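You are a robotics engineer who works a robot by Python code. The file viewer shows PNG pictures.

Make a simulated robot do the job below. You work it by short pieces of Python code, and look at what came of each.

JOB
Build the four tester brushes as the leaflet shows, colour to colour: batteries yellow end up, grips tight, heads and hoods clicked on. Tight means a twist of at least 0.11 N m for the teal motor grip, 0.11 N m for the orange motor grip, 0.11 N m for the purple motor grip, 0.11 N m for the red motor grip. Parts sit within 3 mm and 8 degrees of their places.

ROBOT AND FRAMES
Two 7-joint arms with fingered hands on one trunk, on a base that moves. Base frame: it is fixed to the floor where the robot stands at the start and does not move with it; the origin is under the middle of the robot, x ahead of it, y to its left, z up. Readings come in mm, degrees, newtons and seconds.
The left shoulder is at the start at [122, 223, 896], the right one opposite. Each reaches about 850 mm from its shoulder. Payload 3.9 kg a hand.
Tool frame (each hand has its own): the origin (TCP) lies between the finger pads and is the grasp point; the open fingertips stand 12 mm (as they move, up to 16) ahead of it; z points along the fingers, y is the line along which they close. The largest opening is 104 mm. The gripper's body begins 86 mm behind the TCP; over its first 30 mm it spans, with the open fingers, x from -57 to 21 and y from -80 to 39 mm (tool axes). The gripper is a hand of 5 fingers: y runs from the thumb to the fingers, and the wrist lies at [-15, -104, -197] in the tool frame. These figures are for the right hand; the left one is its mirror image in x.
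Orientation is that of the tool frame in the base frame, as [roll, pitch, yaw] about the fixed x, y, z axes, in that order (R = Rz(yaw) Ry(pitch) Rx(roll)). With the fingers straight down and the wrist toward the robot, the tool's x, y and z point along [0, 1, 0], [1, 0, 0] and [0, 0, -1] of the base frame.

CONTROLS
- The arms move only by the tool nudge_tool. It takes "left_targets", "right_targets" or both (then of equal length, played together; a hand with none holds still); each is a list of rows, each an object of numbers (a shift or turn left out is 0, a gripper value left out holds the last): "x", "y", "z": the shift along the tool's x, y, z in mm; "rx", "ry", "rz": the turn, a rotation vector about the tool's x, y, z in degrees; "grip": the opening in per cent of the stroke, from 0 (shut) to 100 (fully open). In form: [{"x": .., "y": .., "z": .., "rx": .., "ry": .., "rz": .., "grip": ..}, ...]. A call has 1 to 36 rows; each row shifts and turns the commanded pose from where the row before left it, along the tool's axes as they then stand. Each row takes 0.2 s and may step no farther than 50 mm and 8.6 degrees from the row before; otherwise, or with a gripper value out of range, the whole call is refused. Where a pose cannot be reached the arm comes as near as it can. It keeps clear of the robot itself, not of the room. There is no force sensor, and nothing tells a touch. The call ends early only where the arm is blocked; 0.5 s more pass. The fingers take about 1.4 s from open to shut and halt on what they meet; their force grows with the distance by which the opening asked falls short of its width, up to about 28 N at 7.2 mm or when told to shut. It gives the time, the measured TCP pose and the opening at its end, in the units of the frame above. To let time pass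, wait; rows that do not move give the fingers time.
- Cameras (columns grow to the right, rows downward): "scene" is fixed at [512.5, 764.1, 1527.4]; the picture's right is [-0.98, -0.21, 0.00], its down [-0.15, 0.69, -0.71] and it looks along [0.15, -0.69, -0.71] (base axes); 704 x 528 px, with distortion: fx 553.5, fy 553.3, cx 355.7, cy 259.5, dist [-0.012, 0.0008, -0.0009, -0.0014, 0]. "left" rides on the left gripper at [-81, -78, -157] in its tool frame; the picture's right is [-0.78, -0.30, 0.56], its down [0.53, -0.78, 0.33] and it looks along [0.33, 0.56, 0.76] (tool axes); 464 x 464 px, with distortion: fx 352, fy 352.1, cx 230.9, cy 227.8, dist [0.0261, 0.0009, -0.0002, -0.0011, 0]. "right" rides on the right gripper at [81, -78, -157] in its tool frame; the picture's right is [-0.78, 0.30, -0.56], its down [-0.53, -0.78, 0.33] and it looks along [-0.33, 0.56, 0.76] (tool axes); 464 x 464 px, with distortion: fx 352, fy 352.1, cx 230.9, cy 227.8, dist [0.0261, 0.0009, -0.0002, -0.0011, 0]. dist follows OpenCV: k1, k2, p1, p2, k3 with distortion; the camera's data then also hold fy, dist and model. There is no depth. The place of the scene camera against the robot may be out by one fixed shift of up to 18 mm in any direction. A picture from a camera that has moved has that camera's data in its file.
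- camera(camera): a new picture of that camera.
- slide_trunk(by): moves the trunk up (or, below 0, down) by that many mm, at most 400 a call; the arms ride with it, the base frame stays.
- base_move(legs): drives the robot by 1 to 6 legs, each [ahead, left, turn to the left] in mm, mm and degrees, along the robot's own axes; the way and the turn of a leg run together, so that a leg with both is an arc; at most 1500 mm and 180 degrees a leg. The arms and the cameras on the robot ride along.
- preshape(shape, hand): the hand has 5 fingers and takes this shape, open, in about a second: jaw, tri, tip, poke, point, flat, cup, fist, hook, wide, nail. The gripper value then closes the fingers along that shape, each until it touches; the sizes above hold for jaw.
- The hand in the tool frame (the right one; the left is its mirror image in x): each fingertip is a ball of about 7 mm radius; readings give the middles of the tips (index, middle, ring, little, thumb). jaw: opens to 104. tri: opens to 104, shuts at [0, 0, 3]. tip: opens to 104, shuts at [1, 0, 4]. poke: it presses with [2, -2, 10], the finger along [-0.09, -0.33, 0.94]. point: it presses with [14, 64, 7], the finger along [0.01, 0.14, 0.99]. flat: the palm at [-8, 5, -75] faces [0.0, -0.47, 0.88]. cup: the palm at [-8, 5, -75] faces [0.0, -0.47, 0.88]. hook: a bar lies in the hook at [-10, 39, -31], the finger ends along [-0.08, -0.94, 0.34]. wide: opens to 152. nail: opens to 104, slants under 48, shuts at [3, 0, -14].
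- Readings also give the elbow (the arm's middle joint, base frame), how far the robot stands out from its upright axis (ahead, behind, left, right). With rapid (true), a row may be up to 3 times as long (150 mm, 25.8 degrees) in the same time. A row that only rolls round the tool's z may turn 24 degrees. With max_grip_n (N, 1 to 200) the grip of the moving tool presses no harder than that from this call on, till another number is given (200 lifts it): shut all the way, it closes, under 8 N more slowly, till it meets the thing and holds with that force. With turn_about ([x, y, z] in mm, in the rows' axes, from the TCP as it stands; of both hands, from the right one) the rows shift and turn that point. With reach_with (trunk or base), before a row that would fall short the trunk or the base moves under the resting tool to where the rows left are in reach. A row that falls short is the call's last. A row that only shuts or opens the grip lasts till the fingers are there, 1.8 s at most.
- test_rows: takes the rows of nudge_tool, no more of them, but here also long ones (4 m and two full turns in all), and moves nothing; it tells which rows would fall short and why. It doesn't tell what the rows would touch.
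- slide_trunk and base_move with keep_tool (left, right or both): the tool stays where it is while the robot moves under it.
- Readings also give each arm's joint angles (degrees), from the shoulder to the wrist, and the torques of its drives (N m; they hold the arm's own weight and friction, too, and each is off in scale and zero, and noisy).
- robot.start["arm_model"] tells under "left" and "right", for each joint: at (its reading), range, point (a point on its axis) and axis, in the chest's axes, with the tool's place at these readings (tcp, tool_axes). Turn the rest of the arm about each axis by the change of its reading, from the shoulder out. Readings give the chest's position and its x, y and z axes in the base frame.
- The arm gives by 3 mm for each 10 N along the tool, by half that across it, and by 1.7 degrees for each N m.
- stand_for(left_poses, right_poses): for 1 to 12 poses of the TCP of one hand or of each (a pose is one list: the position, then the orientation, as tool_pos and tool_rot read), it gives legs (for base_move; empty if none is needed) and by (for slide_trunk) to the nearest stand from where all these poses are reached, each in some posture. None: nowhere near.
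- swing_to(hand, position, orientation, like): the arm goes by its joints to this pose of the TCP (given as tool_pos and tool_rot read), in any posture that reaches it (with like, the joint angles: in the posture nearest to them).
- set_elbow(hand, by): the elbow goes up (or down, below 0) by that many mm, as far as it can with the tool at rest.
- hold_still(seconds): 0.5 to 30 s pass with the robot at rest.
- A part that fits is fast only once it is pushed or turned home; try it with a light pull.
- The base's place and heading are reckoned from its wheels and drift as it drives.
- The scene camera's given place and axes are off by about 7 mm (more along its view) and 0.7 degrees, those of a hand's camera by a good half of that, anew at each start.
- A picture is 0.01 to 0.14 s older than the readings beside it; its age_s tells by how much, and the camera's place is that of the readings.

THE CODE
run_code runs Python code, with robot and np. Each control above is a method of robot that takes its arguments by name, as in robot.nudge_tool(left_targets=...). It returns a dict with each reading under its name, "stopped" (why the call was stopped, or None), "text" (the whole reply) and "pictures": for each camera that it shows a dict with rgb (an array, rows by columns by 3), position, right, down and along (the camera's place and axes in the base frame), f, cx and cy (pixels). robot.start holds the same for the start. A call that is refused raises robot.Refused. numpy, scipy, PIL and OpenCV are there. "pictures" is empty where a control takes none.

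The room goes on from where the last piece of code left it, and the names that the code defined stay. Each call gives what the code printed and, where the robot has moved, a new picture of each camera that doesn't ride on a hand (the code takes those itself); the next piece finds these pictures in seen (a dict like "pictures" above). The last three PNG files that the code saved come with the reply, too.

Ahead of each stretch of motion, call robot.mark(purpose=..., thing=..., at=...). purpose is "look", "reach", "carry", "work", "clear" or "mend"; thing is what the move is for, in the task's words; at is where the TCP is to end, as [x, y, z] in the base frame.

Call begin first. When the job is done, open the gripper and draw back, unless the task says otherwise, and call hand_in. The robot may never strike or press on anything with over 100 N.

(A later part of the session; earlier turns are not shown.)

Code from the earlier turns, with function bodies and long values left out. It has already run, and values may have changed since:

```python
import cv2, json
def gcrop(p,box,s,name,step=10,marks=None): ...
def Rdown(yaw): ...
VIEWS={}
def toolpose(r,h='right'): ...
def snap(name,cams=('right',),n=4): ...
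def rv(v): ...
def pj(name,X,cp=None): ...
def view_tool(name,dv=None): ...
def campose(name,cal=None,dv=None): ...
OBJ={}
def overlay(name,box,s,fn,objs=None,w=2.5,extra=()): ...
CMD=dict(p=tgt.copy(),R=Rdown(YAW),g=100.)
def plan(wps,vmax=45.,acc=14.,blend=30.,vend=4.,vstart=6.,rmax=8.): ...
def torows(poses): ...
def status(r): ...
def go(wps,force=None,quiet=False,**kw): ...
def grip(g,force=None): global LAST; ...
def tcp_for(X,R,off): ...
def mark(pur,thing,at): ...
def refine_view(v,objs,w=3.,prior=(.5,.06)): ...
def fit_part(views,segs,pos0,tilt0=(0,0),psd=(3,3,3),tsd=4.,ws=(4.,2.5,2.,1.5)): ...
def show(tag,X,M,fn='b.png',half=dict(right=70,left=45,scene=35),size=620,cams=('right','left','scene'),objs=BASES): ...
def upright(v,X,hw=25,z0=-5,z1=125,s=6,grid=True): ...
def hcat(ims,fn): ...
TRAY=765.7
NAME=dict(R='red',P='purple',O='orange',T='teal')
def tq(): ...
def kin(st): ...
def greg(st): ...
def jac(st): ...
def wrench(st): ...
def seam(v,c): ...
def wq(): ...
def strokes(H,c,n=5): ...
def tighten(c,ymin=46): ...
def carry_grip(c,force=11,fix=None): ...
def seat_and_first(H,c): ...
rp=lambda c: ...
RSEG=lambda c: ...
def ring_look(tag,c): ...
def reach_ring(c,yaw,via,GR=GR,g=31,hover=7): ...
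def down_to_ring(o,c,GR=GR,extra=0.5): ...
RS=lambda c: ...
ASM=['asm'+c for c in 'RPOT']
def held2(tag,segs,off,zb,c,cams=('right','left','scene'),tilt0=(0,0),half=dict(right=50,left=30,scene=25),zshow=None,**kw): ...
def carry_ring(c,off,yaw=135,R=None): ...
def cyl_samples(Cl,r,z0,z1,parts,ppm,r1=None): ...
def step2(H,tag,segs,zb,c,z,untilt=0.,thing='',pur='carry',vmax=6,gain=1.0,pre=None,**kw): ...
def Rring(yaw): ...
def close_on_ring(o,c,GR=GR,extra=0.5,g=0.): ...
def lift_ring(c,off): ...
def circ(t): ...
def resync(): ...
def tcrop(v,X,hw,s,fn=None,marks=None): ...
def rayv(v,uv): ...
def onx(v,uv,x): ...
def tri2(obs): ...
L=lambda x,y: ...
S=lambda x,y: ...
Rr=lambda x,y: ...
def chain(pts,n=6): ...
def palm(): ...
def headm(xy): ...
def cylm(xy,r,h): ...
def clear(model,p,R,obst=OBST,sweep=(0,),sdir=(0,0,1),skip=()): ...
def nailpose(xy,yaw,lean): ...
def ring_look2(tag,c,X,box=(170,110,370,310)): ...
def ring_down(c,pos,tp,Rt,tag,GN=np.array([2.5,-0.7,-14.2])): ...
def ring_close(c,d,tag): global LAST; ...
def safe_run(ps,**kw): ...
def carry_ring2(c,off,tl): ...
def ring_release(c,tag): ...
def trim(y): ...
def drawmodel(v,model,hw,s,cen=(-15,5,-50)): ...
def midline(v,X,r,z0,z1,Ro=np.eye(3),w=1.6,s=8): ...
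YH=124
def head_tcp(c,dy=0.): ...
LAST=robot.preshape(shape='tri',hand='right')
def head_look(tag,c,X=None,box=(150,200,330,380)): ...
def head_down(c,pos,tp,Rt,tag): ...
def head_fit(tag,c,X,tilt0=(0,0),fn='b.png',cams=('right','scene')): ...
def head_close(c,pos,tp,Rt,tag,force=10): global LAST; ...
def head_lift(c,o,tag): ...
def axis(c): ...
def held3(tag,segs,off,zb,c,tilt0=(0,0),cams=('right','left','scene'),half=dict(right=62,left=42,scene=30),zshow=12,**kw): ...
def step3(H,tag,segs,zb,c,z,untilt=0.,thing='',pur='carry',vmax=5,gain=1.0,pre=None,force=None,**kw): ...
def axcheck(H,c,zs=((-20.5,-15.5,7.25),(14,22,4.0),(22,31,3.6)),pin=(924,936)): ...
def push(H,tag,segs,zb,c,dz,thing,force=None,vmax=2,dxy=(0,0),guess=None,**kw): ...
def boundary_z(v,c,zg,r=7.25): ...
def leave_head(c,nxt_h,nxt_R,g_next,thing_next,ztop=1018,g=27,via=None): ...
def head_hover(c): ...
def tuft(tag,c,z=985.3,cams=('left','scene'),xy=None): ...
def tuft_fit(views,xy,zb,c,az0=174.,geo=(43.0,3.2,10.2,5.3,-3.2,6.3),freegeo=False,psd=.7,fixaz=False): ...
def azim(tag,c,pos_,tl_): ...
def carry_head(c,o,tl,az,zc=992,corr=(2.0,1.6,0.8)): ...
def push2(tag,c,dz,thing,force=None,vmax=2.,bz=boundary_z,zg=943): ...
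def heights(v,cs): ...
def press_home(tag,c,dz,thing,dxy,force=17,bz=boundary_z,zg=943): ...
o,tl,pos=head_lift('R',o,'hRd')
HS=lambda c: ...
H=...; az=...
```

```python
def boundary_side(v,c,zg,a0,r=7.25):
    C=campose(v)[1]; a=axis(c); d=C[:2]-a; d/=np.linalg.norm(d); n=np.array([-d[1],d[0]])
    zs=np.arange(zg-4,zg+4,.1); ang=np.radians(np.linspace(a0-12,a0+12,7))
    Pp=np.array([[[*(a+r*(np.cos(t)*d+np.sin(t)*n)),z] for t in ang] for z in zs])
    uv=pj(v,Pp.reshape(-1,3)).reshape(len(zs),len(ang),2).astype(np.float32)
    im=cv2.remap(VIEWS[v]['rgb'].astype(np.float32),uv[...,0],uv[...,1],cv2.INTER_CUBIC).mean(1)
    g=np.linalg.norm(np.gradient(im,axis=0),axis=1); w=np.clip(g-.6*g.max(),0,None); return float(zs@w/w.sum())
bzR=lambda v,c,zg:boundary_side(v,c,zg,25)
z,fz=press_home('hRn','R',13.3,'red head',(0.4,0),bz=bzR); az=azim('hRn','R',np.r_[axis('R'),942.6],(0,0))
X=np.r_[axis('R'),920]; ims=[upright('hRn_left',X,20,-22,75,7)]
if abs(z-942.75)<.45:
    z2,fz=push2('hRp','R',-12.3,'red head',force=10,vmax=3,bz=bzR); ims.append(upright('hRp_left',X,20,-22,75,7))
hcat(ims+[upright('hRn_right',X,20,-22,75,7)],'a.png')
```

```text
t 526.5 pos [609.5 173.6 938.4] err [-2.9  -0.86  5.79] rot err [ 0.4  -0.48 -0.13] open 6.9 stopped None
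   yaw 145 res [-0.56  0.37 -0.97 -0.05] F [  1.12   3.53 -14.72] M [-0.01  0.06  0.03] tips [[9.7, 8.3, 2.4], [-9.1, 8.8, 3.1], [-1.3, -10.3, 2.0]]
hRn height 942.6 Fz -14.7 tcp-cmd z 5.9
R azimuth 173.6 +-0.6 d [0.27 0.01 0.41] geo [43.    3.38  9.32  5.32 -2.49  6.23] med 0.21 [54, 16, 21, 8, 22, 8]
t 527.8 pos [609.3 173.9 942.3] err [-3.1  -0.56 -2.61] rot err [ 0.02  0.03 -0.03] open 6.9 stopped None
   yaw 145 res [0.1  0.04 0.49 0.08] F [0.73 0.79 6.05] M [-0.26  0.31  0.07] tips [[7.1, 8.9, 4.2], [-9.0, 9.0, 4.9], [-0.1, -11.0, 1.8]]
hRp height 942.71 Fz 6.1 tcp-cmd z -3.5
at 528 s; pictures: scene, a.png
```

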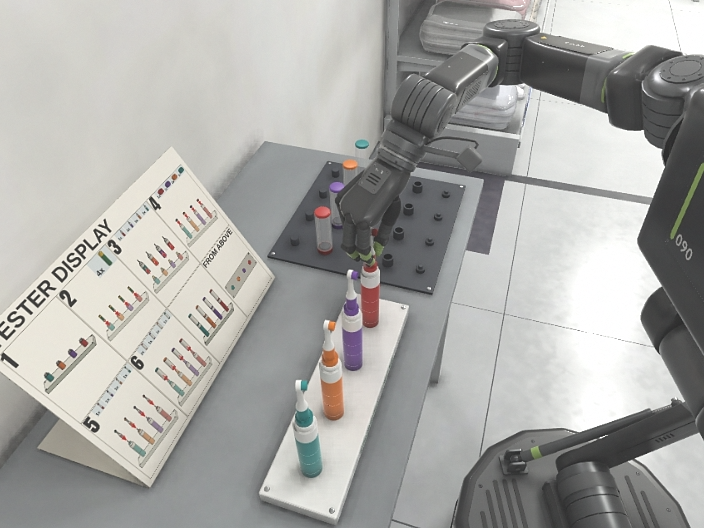

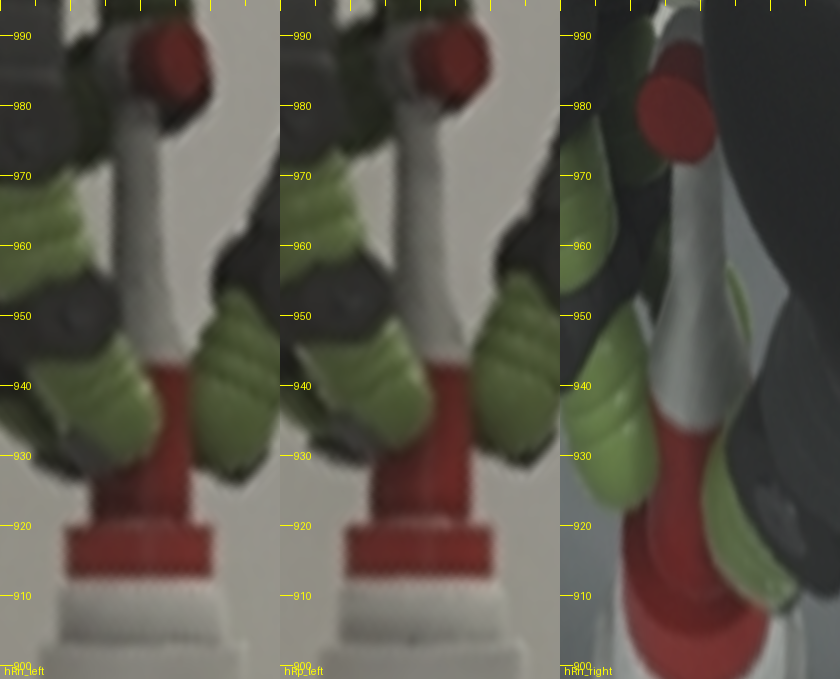

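```python
p0=CMD['p'].copy(); mark('clear','red head',[p0[0],p0[1],1028]); grip(27,force=28)
R=Rdown(134); t=tcp_for(np.r_[axis('T'),942.6],R,[0,2.2,-1])+[2.3,1.4,1.0]
mark('mend','teal head',t)
ps=plan([([p0[0],p0[1],1030],None,27),([t[0],t[1],1030],R,27),(t,)],blend=[9,9],vmax=40,acc=8,vstart=5,vend=2)
print(np.round([a[0] for a in ps]).tolist())
safe_run(ps)
snap('tw0',('right','left','scene')); wq()
for v in ('tw0_right','tw0_left'): refine_view(v,['asmT'] if v.endswith('right') else ASM)
tp,Rt=view_tool('tw0_right'); X=np.r_[axis('T'),942.6]; print('head in tool',Rt.T@(X-tp))
az=azim('tw0','T',X,(0,0)); heights('tw0_left','OPR')
hcat([tcrop('tw0_right',X,70,4.5),tcrop('tw0_left',X,50,6.3),tcrop('tw0_scene',X,35,9)],'a.png')
```

```text
t 529.3 pos [610.4 174.2 942.3] err [-2.   -0.26 -2.61] rot err [ 0.11 -0.03 -0.13] open 27.8 stopped None
 tips [[8.7, 20.7, 4.4], [-8.4, 21.4, 3.6], [-25.1, -7.5, -57.0], [-35.9, -8.4, -63.0], [-0.1, -22.2, 3.7]]
[[612.0, 174.0, 953.0], [612.0, 174.0, 969.0], [612.0, 174.0, 991.0], [612.0, 174.0, 1021.0], [616.0, 204.0, 1030.0], [620.0, 242.0, 1030.0], [624.0, 279.0, 1030.0], [628.0, 317.0, 1030.0], [632.0, 354.0, 1030.0], [636.0, 392.0, 1030.0], [640.0, 429.0, 1030.0], [642.0, 443.0, 1007.0], [642.0, 443.0, 980.0], [642.0, 443.0, 961.0], [642.0, 443.0, 948.0], [642.0, 443.0, 943.0]]
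t 533.5 pos [640.8 441.6 943. ] err [-0.83 -1.65  0.4 ] rot err [0.07 0.21 0.2 ] open 28.0 stopped None
   yaw 134 res [ 0.18  0.1  -0.05 -0.02] F [-0.5  -0.89  0.47] M [0.06 0.03 0.06] tips [[8.7, 20.7, 4.4], [-8.4, 21.4, 3.6], [-0.1, -22.2, 3.7]]
head in tool [-0.44  1.88  0.14]
T azimuth 189.2 +-0.6 d [ 0.41  0.53 -0.24] geo [43.    3.38  9.32  5.32 -2.49  6.23] med 0.16 [43, 24, 19, 9, 29, 6]
O head boundary 942.49 grip boundary 880.72 ring foot 912.10 | diff 61.77 30.38
P head boundary 942.63 grip boundary 880.84 ring foot 912.14 | diff 61.79 30.49
R head boundary 942.72 grip boundary 880.76 ring foot 912.27 | diff 61.96 30.45
at 534 s; pictures: scene, a.png
```

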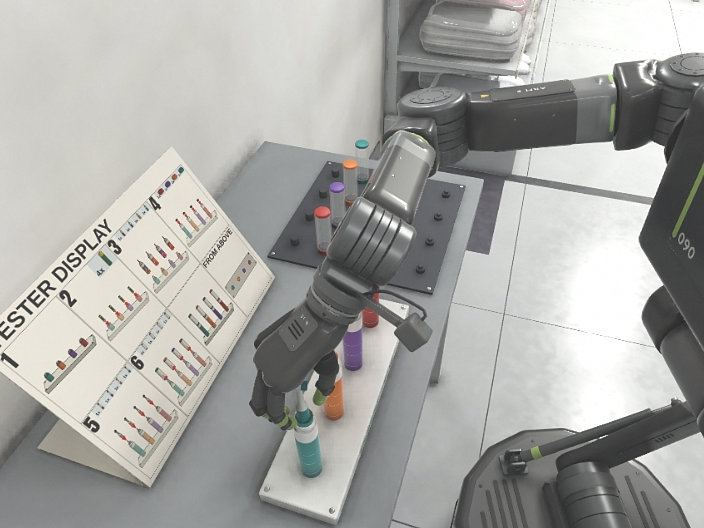

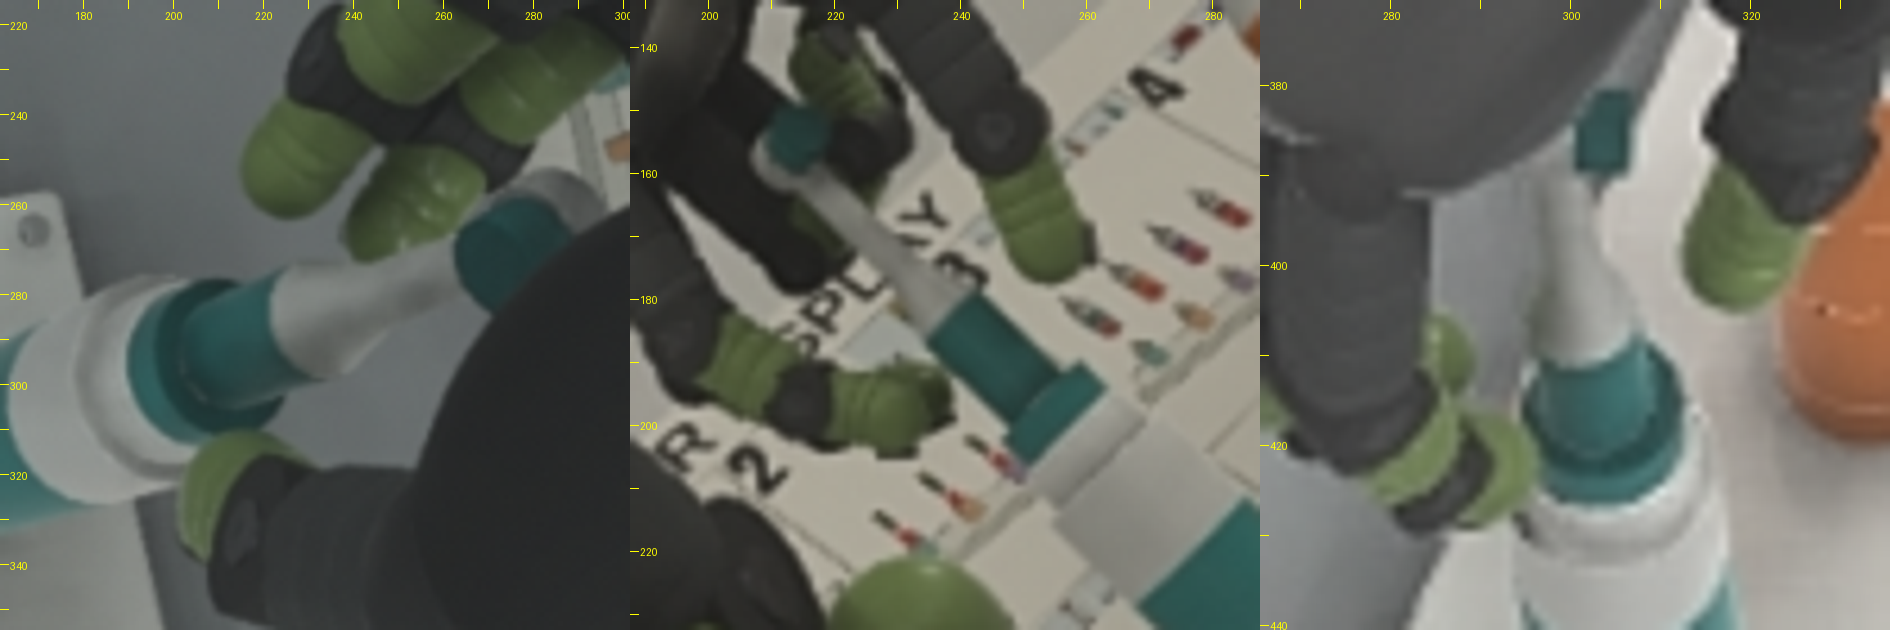

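```python
mark('mend','teal head',CMD['p']); grip(0,force=9)
off=np.array([-0.4,1.9,0]); piv=CMD['p']+CMD['R']@off; R=rv([0,0,-15.5])@CMD['R']; p=piv-R@off
go([(p,R)],vmax=20,acc=6,vstart=4,vend=3,rmax=4)
snap('tw1',('right','left','scene')); wq()
for v in ('tw1_right','tw1_left'): refine_view(v,['asmT'] if v.endswith('right') else ASM)
az=azim('tw1','T',X,(0,0)); print(boundary_z('tw1_left','T',942.5))
hcat([tcrop('tw1_right',X,70,4.5),tcrop('tw1_left',X,50,6.3),tcrop('tw1_scene',X,35,9)],'a.png')
```

```text
t 534.8 pos [640.9 442.1 943.4] err [-0.73 -1.15  0.8 ] rot err [0.07 0.21 0.2 ] open 5.7 stopped None
 tips [[8.3, 8.9, 4.8], [-9.8, 11.0, 4.3], [-24.8, -6.3, -55.4], [-36.5, -8.4, -61.7], [0.0, -12.8, 2.6]]
t 536.7 pos [638.4 441.8 943.1] err [-3.02 -1.92  0.5 ] rot err [0.25 0.37 0.4 ] open 6.6 stopped None
   yaw 119 res [ 0.42  0.36 -0.42 -0.1 ] F [-1.87 -3.13  0.02] M [ 0.16 -0.    0.11] tips [[10.2, 8.3, 4.2], [-9.0, 10.4, 2.8], [-0.8, -11.1, 1.0]]
T azimuth 190.0 +-0.6 d [ 0.48  0.27 -0.47] geo [43.    3.38  9.32  5.32 -2.49  6.23] med 0.19 [19, 26, 6, 9, 22, 17]
942.4125874920851
at 537 s; pictures: scene, a.png
```

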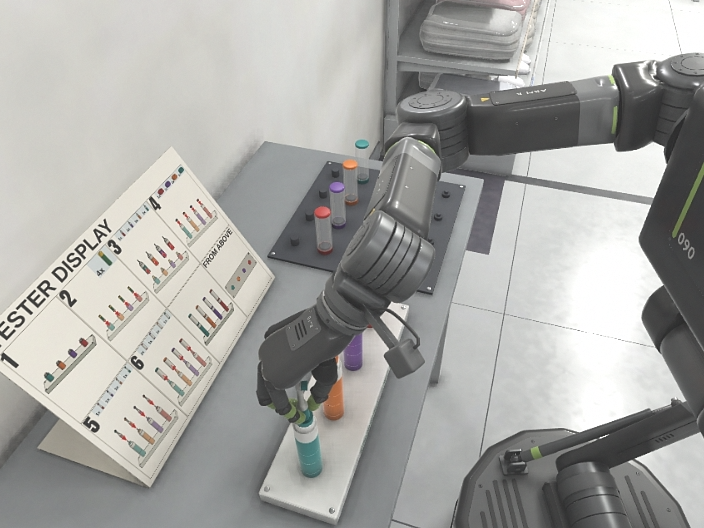

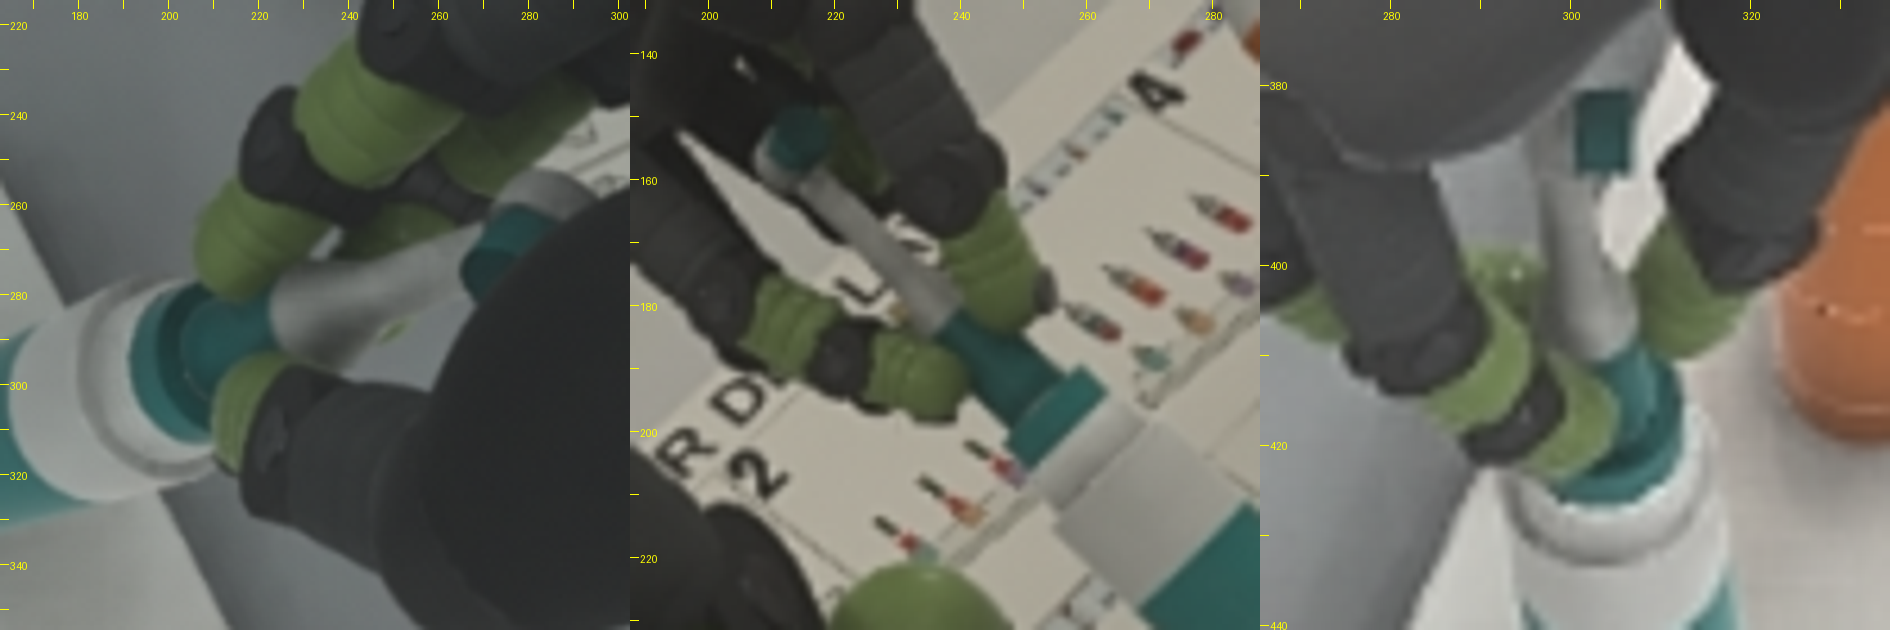

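```python
mark('clear','teal head',[CMD['p'][0],CMD['p'][1],1030]); grip(27,force=28)
HOODL=96.7; GC=np.array([0,-0.3,-28.5])   # cap top in the tool frame
def hood_tcp(c): return tcp_for(np.r_[OBJ['cap'+c]['pos'][:2],862.4],Rdown(YH),GC)
def hood_hover(c): return np.r_[hood_tcp(c)[:2]+[1.5,0.5],886]
p0=CMD['p'].copy(); h=hood_hover('T')
ps=plan([([p0[0],p0[1],1030],None,27),([622,120,1030],Rdown(YH),38),([h[0],h[1],945],None,38),(h,None,38)],blend=[9,50,45],vmax=46,acc=9,vstart=5,vend=3)
print(np.round([a[0] for a in ps]).tolist()); print(robot.test_rows(right_targets=torows(ps))['text'][:200])
for c in 'TOPR':
    s=hood_tcp(c); w=[([p0[0],p0[1],1030],),([s[0],s[1],930],Rdown(YH)),([665,max(s[1]+130,40),1085],),([*axis(c),1085],),([*axis(c),965],)]
    print(c,robot.test_rows(right_targets=torows(plan(w,vmax=140,acc=200,vstart=100,vend=100,blend=0)))['text'][:420].split('right fingertips')[0])
```

```text
t 538.2 pos [638.1 441.8 943. ] err [-3.32 -1.92  0.4 ] rot err [0.21 0.46 0.4 ] open 29.7 stopped None
 tips [[8.7, 22.7, 4.9], [-8.1, 20.8, 3.8], [-24.7, -6.1, -57.8], [-36.8, -7.6, -62.7], [-1.0, -23.2, 3.1]]
[[641.0, 444.0, 952.0], [641.0, 444.0, 969.0], [641.0, 444.0, 995.0], [641.0, 440.0, 1029.0], [639.0, 398.0, 1030.0], [636.0, 353.0, 1030.0], [633.0, 309.0, 1030.0], [631.0, 264.0, 1030.0], [628.0, 220.0, 1030.0], [625.0, 175.0, 1030.0], [625.0, 130.0, 1028.0], [630.0, 87.0, 1022.0], [641.0, 44.0, 1012.0], [651.0, 2.0, 1002.0], [661.0, -40.0, 992.0], [672.0, -83.0, 982.0], [682.0, -125.0, 972.0], [692.0, -167.0, 962.0], [702.0, -206.0, 952.0], [708.0, -230.0, 932.0], [709.0, -237.0, 909.0], [709.0, -238.0, 893.0], [709.0, -238.0, 886.0]]
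every row is in reach
right fingertips at the last pose, as now bent (base frame): [[720.0, -218.0, 881.0], [729.0, -233.0, 880.0], [716.0, -262.0, 941.0], [722.0, -274.0, 947.0], [690.0, -251.0, 882.
T every row is in reach

O every row is in reach

P every row is in reach

R every row is in reach
at 538 s; pictures: scene
```

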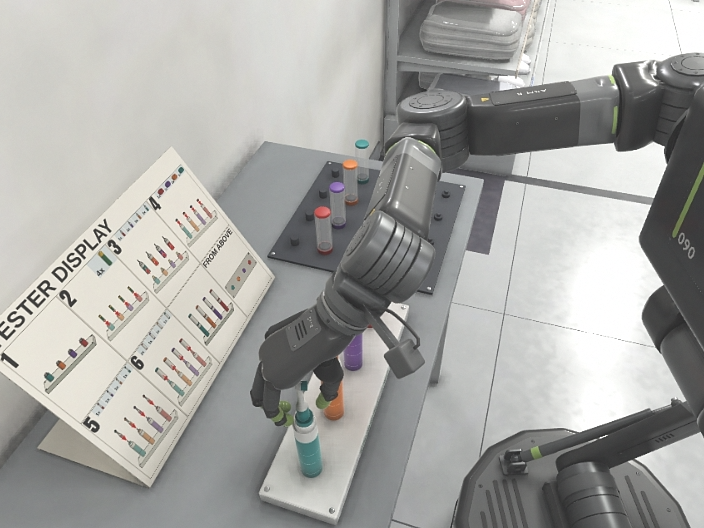

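```python
CS=lambda c:[(14.55,-4.15,0,'tbs',c),(14.55,-HOODL,-HOODL+8,'bs',c)]
mark('reach','teal hood',h); safe_run(ps); print(LAST['right_fingertips'])
def hood_look(tag,c,box=(110,180,330,400),segs=None):
    snap(tag,('right','scene')); tp,Rt=view_tool(tag+'_right'); X=OBJ['cap'+c]['pos']
    pos,tl,M=fit_part([tag+'_right'],CS(c) if segs is None else segs,np.r_[X[:2],862.4],psd=(3,3,.4),tsd=.2)
    print('hood',pos,'vs map',pos-X,'in tool',Rt.T@(pos-tp),'tp-cmd',tp-CMD['p']); wq()
    u=pj(tag+'_scene',X+[0,0,-20])[0].round().astype(int)
    hcat([overlay(tag+'_right',box,760/(box[2]-box[0]),None,objs=[],extra=M),gcrop(VIEWS[tag+'_scene'],(u[0]-50,u[1]-55,u[0]+50,u[1]+45),7.6,None)],'b.png')
    return pos,tp,Rt
pos,tp,Rt=hood_look('cTa','T')
hcat([upright(v,np.r_[OBJ['cap'+c]['pos'][:2],TRAY],22,-14,105,7) for v,c in (('cTa_right','T'),('cTa_right','O'),('hRa_right','R'),('p0_right','R'),('cTa_scene','R'))],'a.png')
```

```text
t 543.9 pos [ 706.9 -238.5  884.7] err [-2.44 -0.94 -1.3 ] rot err [0.08 0.06 0.3 ] open 39.4 stopped None
[[9.1, 25.8, 4.2], [-7.9, 26.8, 4.0], [-25.0, -7.0, -55.7], [-36.6, -7.5, -61.9], [0.7, -28.2, 2.7]]
fit med 0.05 sd [0.21 0.08 0.32 0.09 0.08] n [('r', 119), ('r', 28)]
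hood [ 708.01 -238.55  862.5 ] vs map [ 0.41 -0.33  0.  ] in tool [-1.16  0.61 21.54] tp-cmd [-2.48 -0.41 -1.96]
   yaw 124 res [ 0.08 -0.08  0.07  0.03] F [0.11 0.4  0.11] M [-0.17  0.01 -0.11] tips [[9.1, 25.8, 4.2], [-7.9, 26.8, 4.0], [0.7, -28.2, 2.7]]
at 544 s; pictures: scene, b.png, a.png
```

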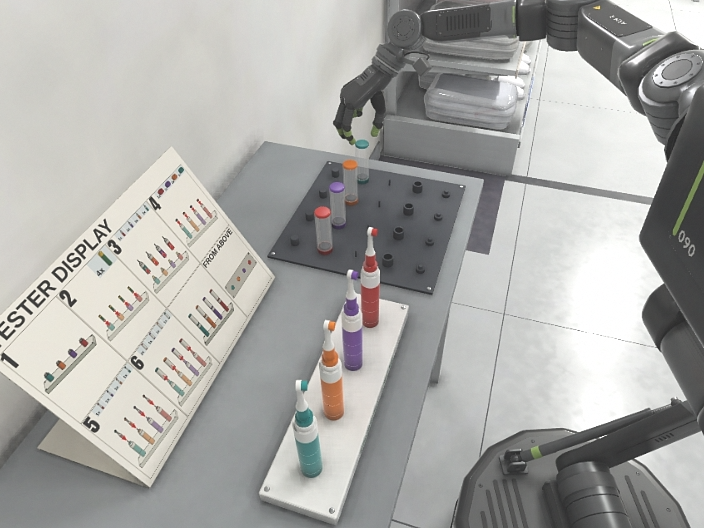

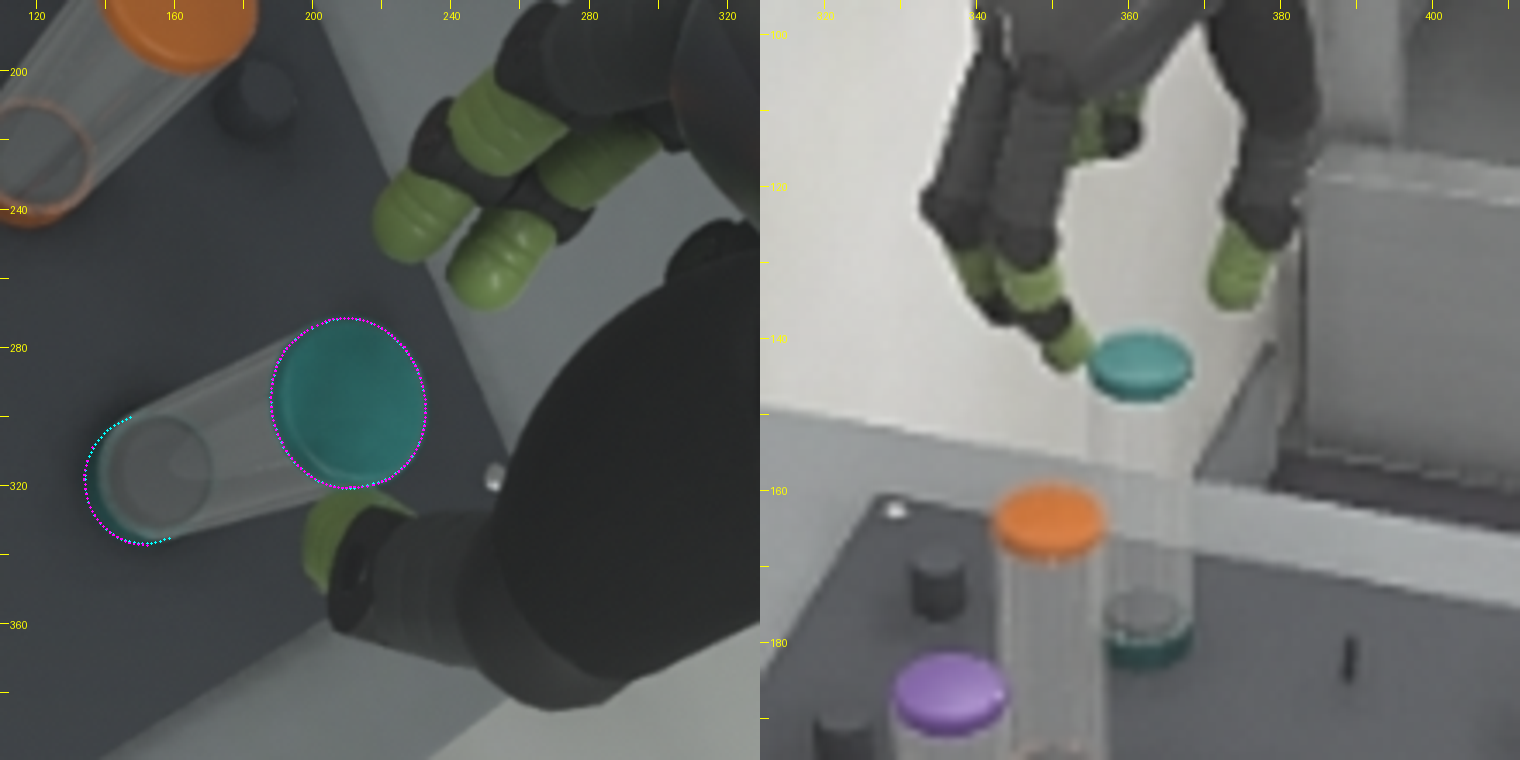

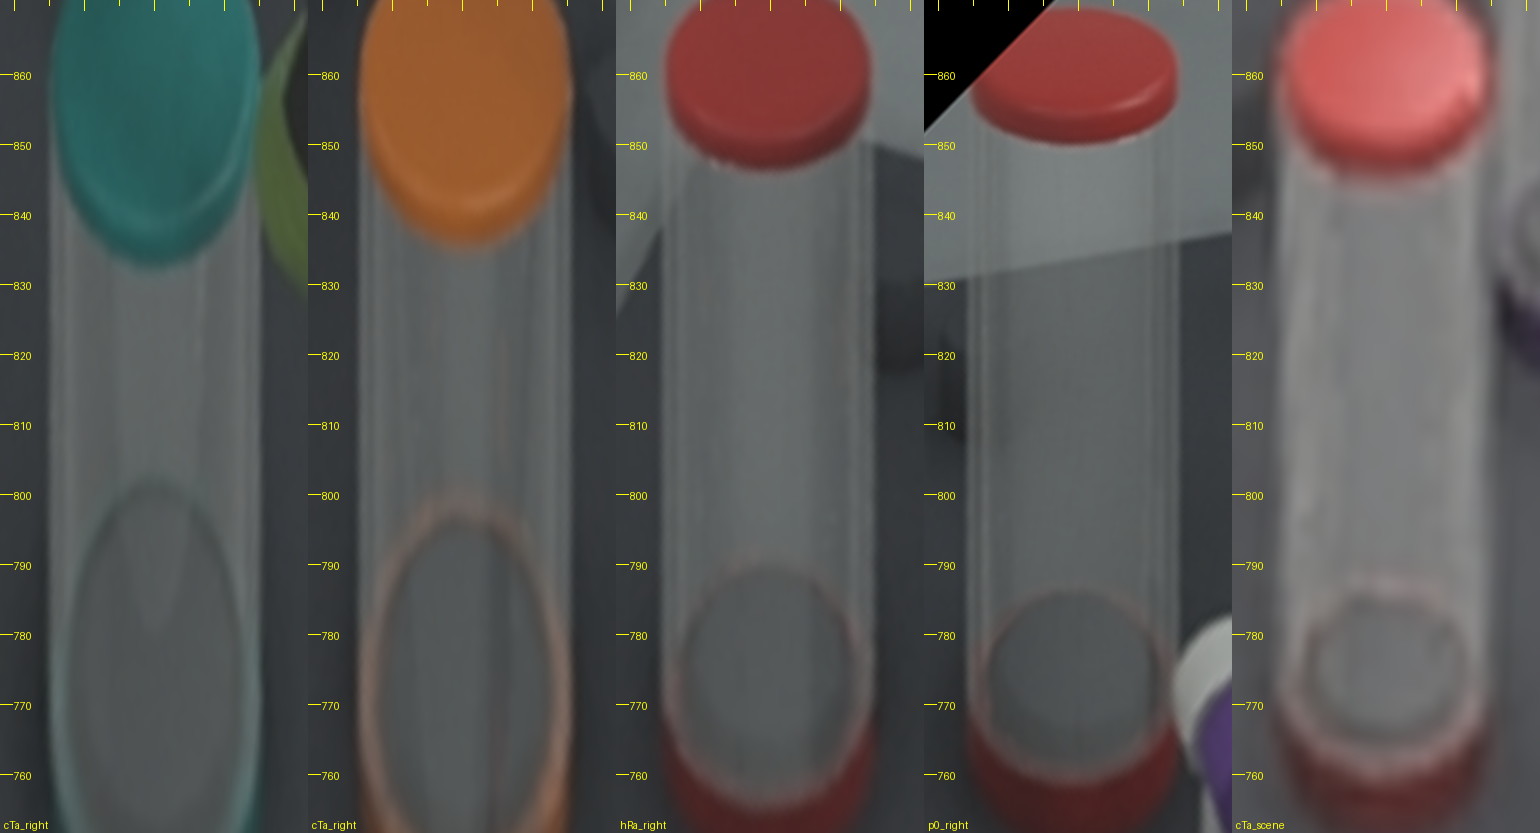

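```python
def hood_down(c,pos,tp,Rt,tag):
    OBJ['cap'+c]['pos']=pos.copy()
    p=CMD['p']+pos-(tp+Rt@GC); p[2]=835.2; p1=np.r_[p[:2],872]
    mark('reach',NAME[c]+' hood',p); go([(p1,),(p,)],vmax=14,acc=4,vstart=4,vend=2,blend=6); print(LAST['right_fingertips'])
    return hood_look(tag,c,box=(130,190,330,390))
pos,tp,Rt=hood_down('T',pos,tp,Rt,'cTb')
```

```text
t 545.5 pos [ 709.9 -239.2  832.9] err [-0.81 -1.28 -2.3 ] rot err [ 0.14 -0.03  0.3 ] open 39.4 stopped None
[[9.1, 25.8, 4.2], [-7.9, 26.8, 4.0], [-25.0, -7.0, -55.7], [-36.6, -7.5, -61.9], [0.7, -28.2, 2.7]]
fit med 0.07 sd [0.22 0.07 0.28 0.08 0.08] n [('r', 109), ('r', 34)]
hood [ 707.87 -237.95  862.27] vs map [-0.14  0.61 -0.23] in tool [  1.38  -1.14 -29.18] tp-cmd [-1.11 -0.46 -2.11]
   yaw 124 res [-0.15 -0.08  0.07  0.03] F [-0.33 -0.2  -0.2 ] M [-0.06 -0.06 -0.1 ] tips [[9.1, 25.8, 4.2], [-7.9, 26.8, 4.0], [0.7, -28.2, 2.7]]
at 546 s; pictures: scene, b.png
```

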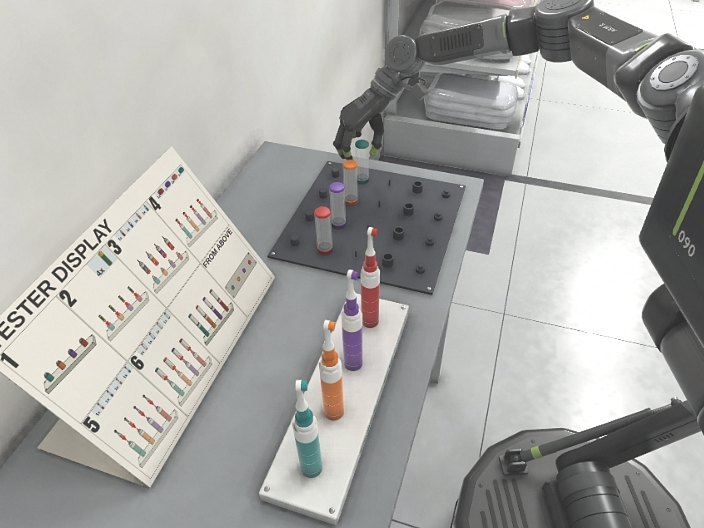

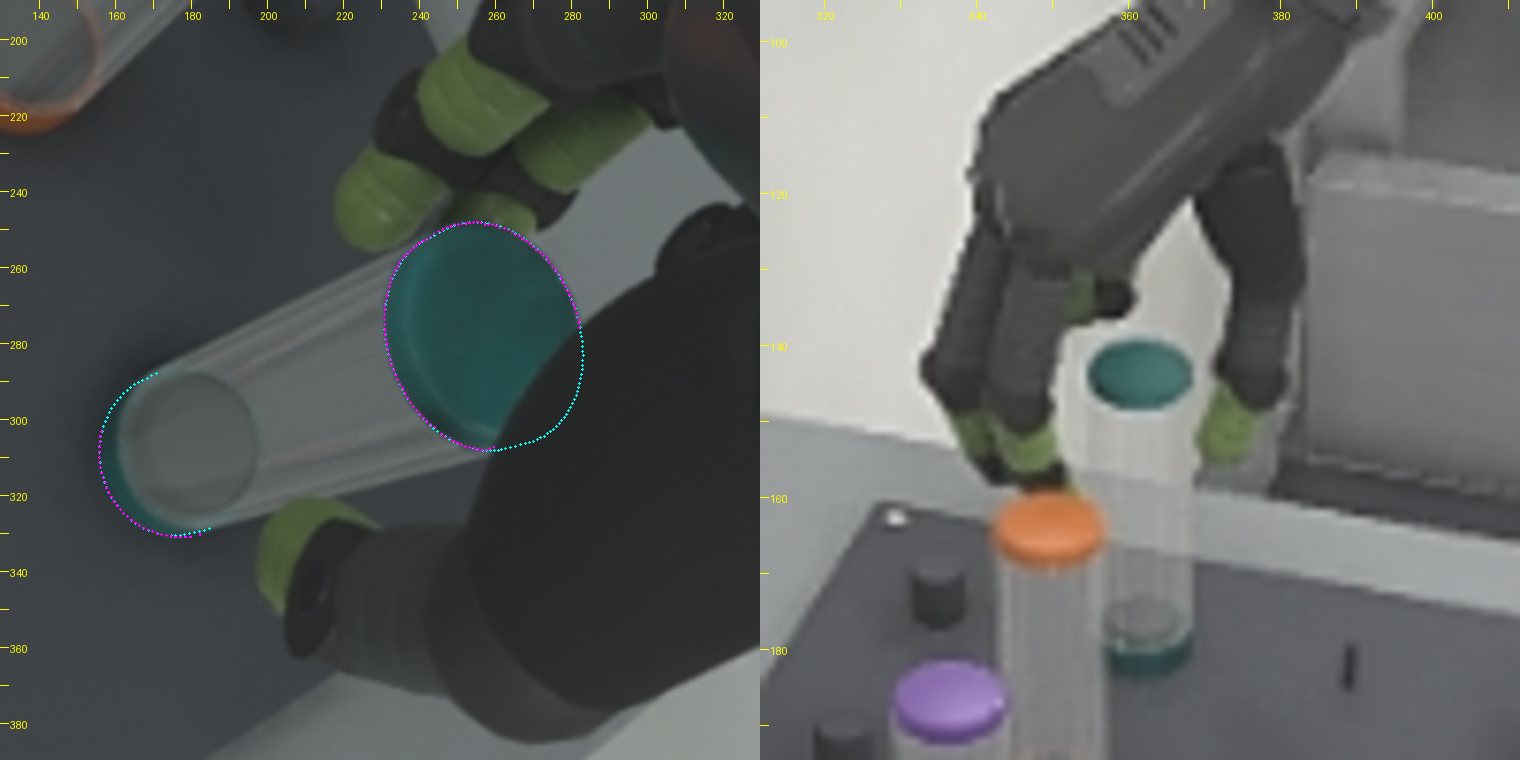

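```python
def hood_fit(tag,c,X,tilt0=(0,0),fn='b.png',cams=('right','scene')):
    snap(tag,cams); tp,Rt=view_tool(tag+'_right')
    pos,tl,M=fit_part([tag+'_'+k for k in cams],CS(c),X,tilt0,psd=(2,2,1.5),tsd=3)
    o=Rt.T@(pos-tp); print('hood',pos,'tilt',tl,'in tool',o)
    show(tag,pos+[0,0,-42],M,half=dict(right=85,scene=35),cams=cams,objs=[],fn=fn)
    return o,tl,pos
def hood_close(c,pos,tp,Rt,tag,force=12):
    global LAST
    d=pos-(tp+Rt@GC); d[2]=0; p=CMD['p']+d*.75; mark('reach',NAME[c]+' hood',p)
    rows=(torows([(p,CMD['R'],CMD['g'])]) if np.linalg.norm(d)>.7 else [])+[{'grip':0.}]
    if len(rows)==1: p=CMD['p']
    LAST=robot.nudge_tool(right_targets=rows,max_grip_n=force); CMD['p']=p; CMD['g']=0.; status(LAST); wq()
    return hood_fit(tag,c,pos)
def hood_lift(c,o,tl,tag):
    p=CMD['p']+[0,0,26]; mark('carry',NAME[c]+' hood',p); go([(p,)],vmax=8,acc=2.5,vstart=2.5,vend=4); wq()
    tp,Rt=toolpose(LAST,'right')
    return hood_fit(tag,c,tp+Rt@o,tl,fn='a.png')
o,tl,pos=hood_close('T',pos,tp,Rt,'cTc')
assert np.linalg.norm(o[:2]-GC[:2])<2.5 and np.linalg.norm(tl)<3
o,tl,pos=hood_lift('T',o,tl,'cTd')
```

```text
t 547.0 pos [ 708.1 -238.4  834.9] err [-1.51 -0.99 -0.3 ] rot err [ 0.14 -0.03  0.3 ] open 23.1 stopped None
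   yaw 124 res [-0.12  0.01 -0.   -0.03] F [-1.15 -0.54 -0.6 ] M [ 0.13 -0.26 -0.01] tips [[8.7, 17.9, 4.3], [-9.4, 16.9, 3.7], [0.2, -20.7, 2.9]]
fit med 0.08 sd [0.18 0.07 0.22 0.08 0.08] n [('r', 94), ('r', 37), ('s', 34), ('s', 12)]
hood [ 708.41 -238.6   861.85] tilt [-0.12  0.79] in tool [ -0.54   0.54 -27.87]
t 548.3 pos [ 707.7 -238.1  860.6] err [-1.91 -0.69 -0.6 ] rot err [ 0.06 -0.08  0.3 ] open 23.9 stopped None
   yaw 124 res [-0.05 -0.02 -0.08  0.02] F [-0.92 -0.15  0.54] M [-0.02 -0.04 -0.04] tips [[9.0, 17.7, 3.4], [-9.4, 16.9, 3.7], [-0.1, -19.9, 1.1]]
fit med 0.09 sd [0.17 0.07 0.2  0.08 0.08] n [('r', 96), ('r', 49), ('s', 34), ('s', 16)]
hood [ 709.22 -238.32  888.38] tilt [-0.36  1.21] in tool [ -0.58   0.88 -27.9 ]
at 548 s; pictures: scene, b.png, a.png
```

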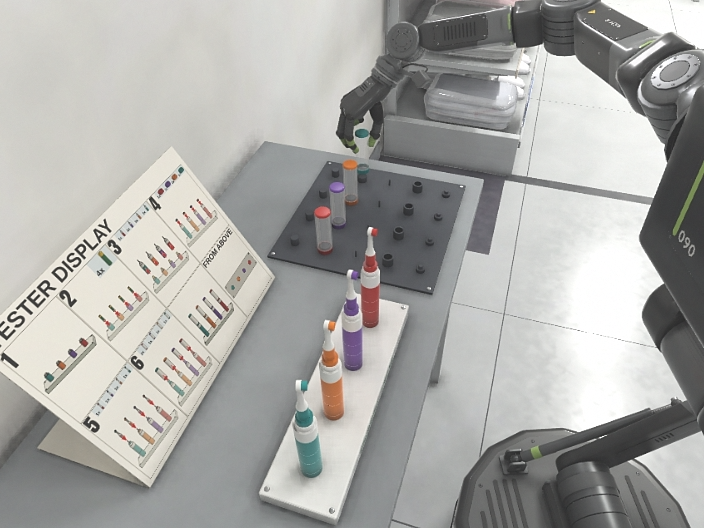

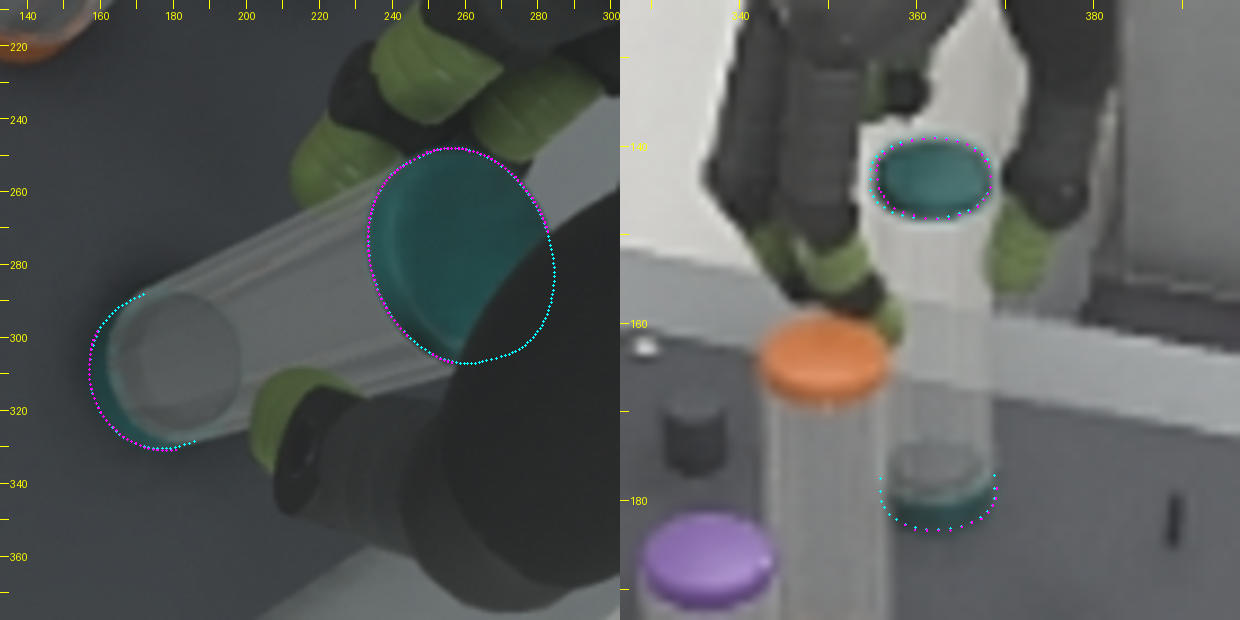

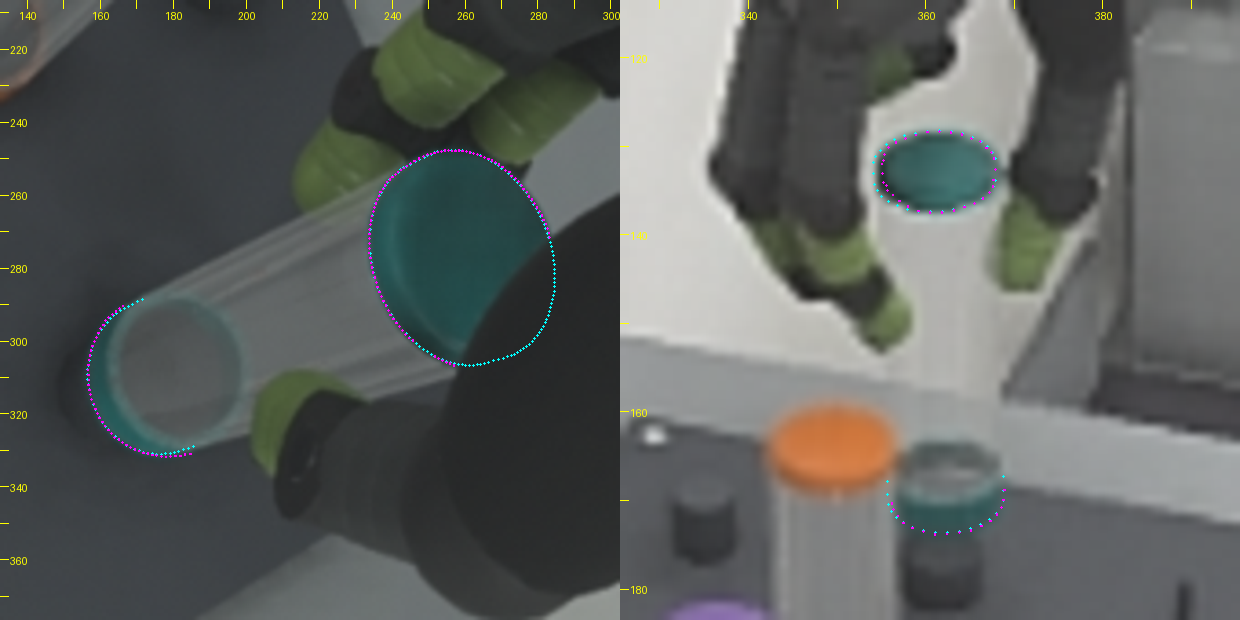

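```python
AZ=dict(T=190,O=177,P=171,R=174); HEADTOP=992.
def tuftdir(c): return np.array([np.cos(np.radians(AZ[c])),np.sin(np.radians(AZ[c]))])
def held4(tag,c,off,tilt0=(0,0),**kw):
    vs=[tag+'_'+k for k in ('right','left','scene')]
    for v in vs: refine_view(v,['asm'+c] if v.endswith('right') else ASM)
    tp,Rt=view_tool(tag+'_right'); kw.setdefault('psd',(1.5,1.5,1.5)); kw.setdefault('tsd',2); segs=kw.pop('segs',CS(c))
    pos,tl,M=fit_part(vs,segs,tp+Rt@np.array(off,float),tilt0,**kw)
    Ro=rv([*tl,0]); bot=pos+Ro@np.array([0,0,-HOODL])
    print('tcp',tp,'cmd err',tp-CMD['p'],'| top',pos,'in tool',Rt.T@(pos-tp),'tilt',tl,'| bottom',bot,'OFF',bot[:2]-axis(c),'top off',pos[:2]-axis(c))
    show(tag,bot+[0,0,25],M,half=dict(right=85,left=55,scene=42),objs=['asm'+c])
    return dict(pos=pos,tilt=tl,bot=bot,tp=tp,Rt=Rt,M=M,tag=tag)
def carry_hood(c,o,tl,zc=1086,corr=(2.0,1.5,1.2)):
    R=rv([-tl[0],-tl[1],0])@CMD['R']; p0=CMD['p'].copy()
    h=tcp_for(np.r_[axis(c)+1.6*tuftdir(c),HEADTOP+7+HOODL],R,o)+corr
    mark('carry',NAME[c]+' hood',h)
    ps=plan([([p0[0],p0[1],970],),([655,max(p0[1]+80,50),zc],R),([h[0],h[1],zc],R),(h,)],blend=[35,40,10],vmax=46,acc=9,vstart=5,vend=3)
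    safe_run(ps); tag='c%sh'%c; snap(tag,('right','left','scene')); wq(); print(LAST['right_joint angles'])
    return held4(tag,c,o,psd=(2,2,1.5),tsd=3)
H=carry_hood('T',o,tl)
hcat([upright('cTh_'+k,np.r_[axis('T'),960],26,-10,140,6) for k in ('left','scene','right')],'a.png')
```

```text
t 554.1 pos [ 637.   444.1 1070.5] err [-3.88 -0.66  1.51] rot err [0.06 0.05 0.1 ] open 23.3 stopped None
   yaw 124 res [ 0.04  0.05 -0.03 -0.01] F [-0.12 -0.41 -0.06] M [0.05 0.03 0.05] tips [[9.0, 17.7, 3.4], [-8.5, 16.2, 3.1], [0.3, -19.9, 3.5]]
[91.6, 8.8, -68.2, 86.2, 55.5, -88.8, 51.5]
fit med 0.11 sd [0.07 0.06 0.07 0.06 0.06] n [('r', 89), ('r', 41), ('l', 20), ('l', 30), ('s', 72), ('s', 31)]
tcp [ 637.27  443.89 1070.94] cmd err [-3.61 -0.87  1.95] | top [ 637.16  444.   1099.23] in tool [  0.02   0.56 -28.29] tilt [-0.51 -0.66] | bottom [ 638.27  443.14 1002.54] OFF [-2.64 -0.23] top off [-3.76  0.62]
at 554 s; pictures: scene, b.png, a.png
```

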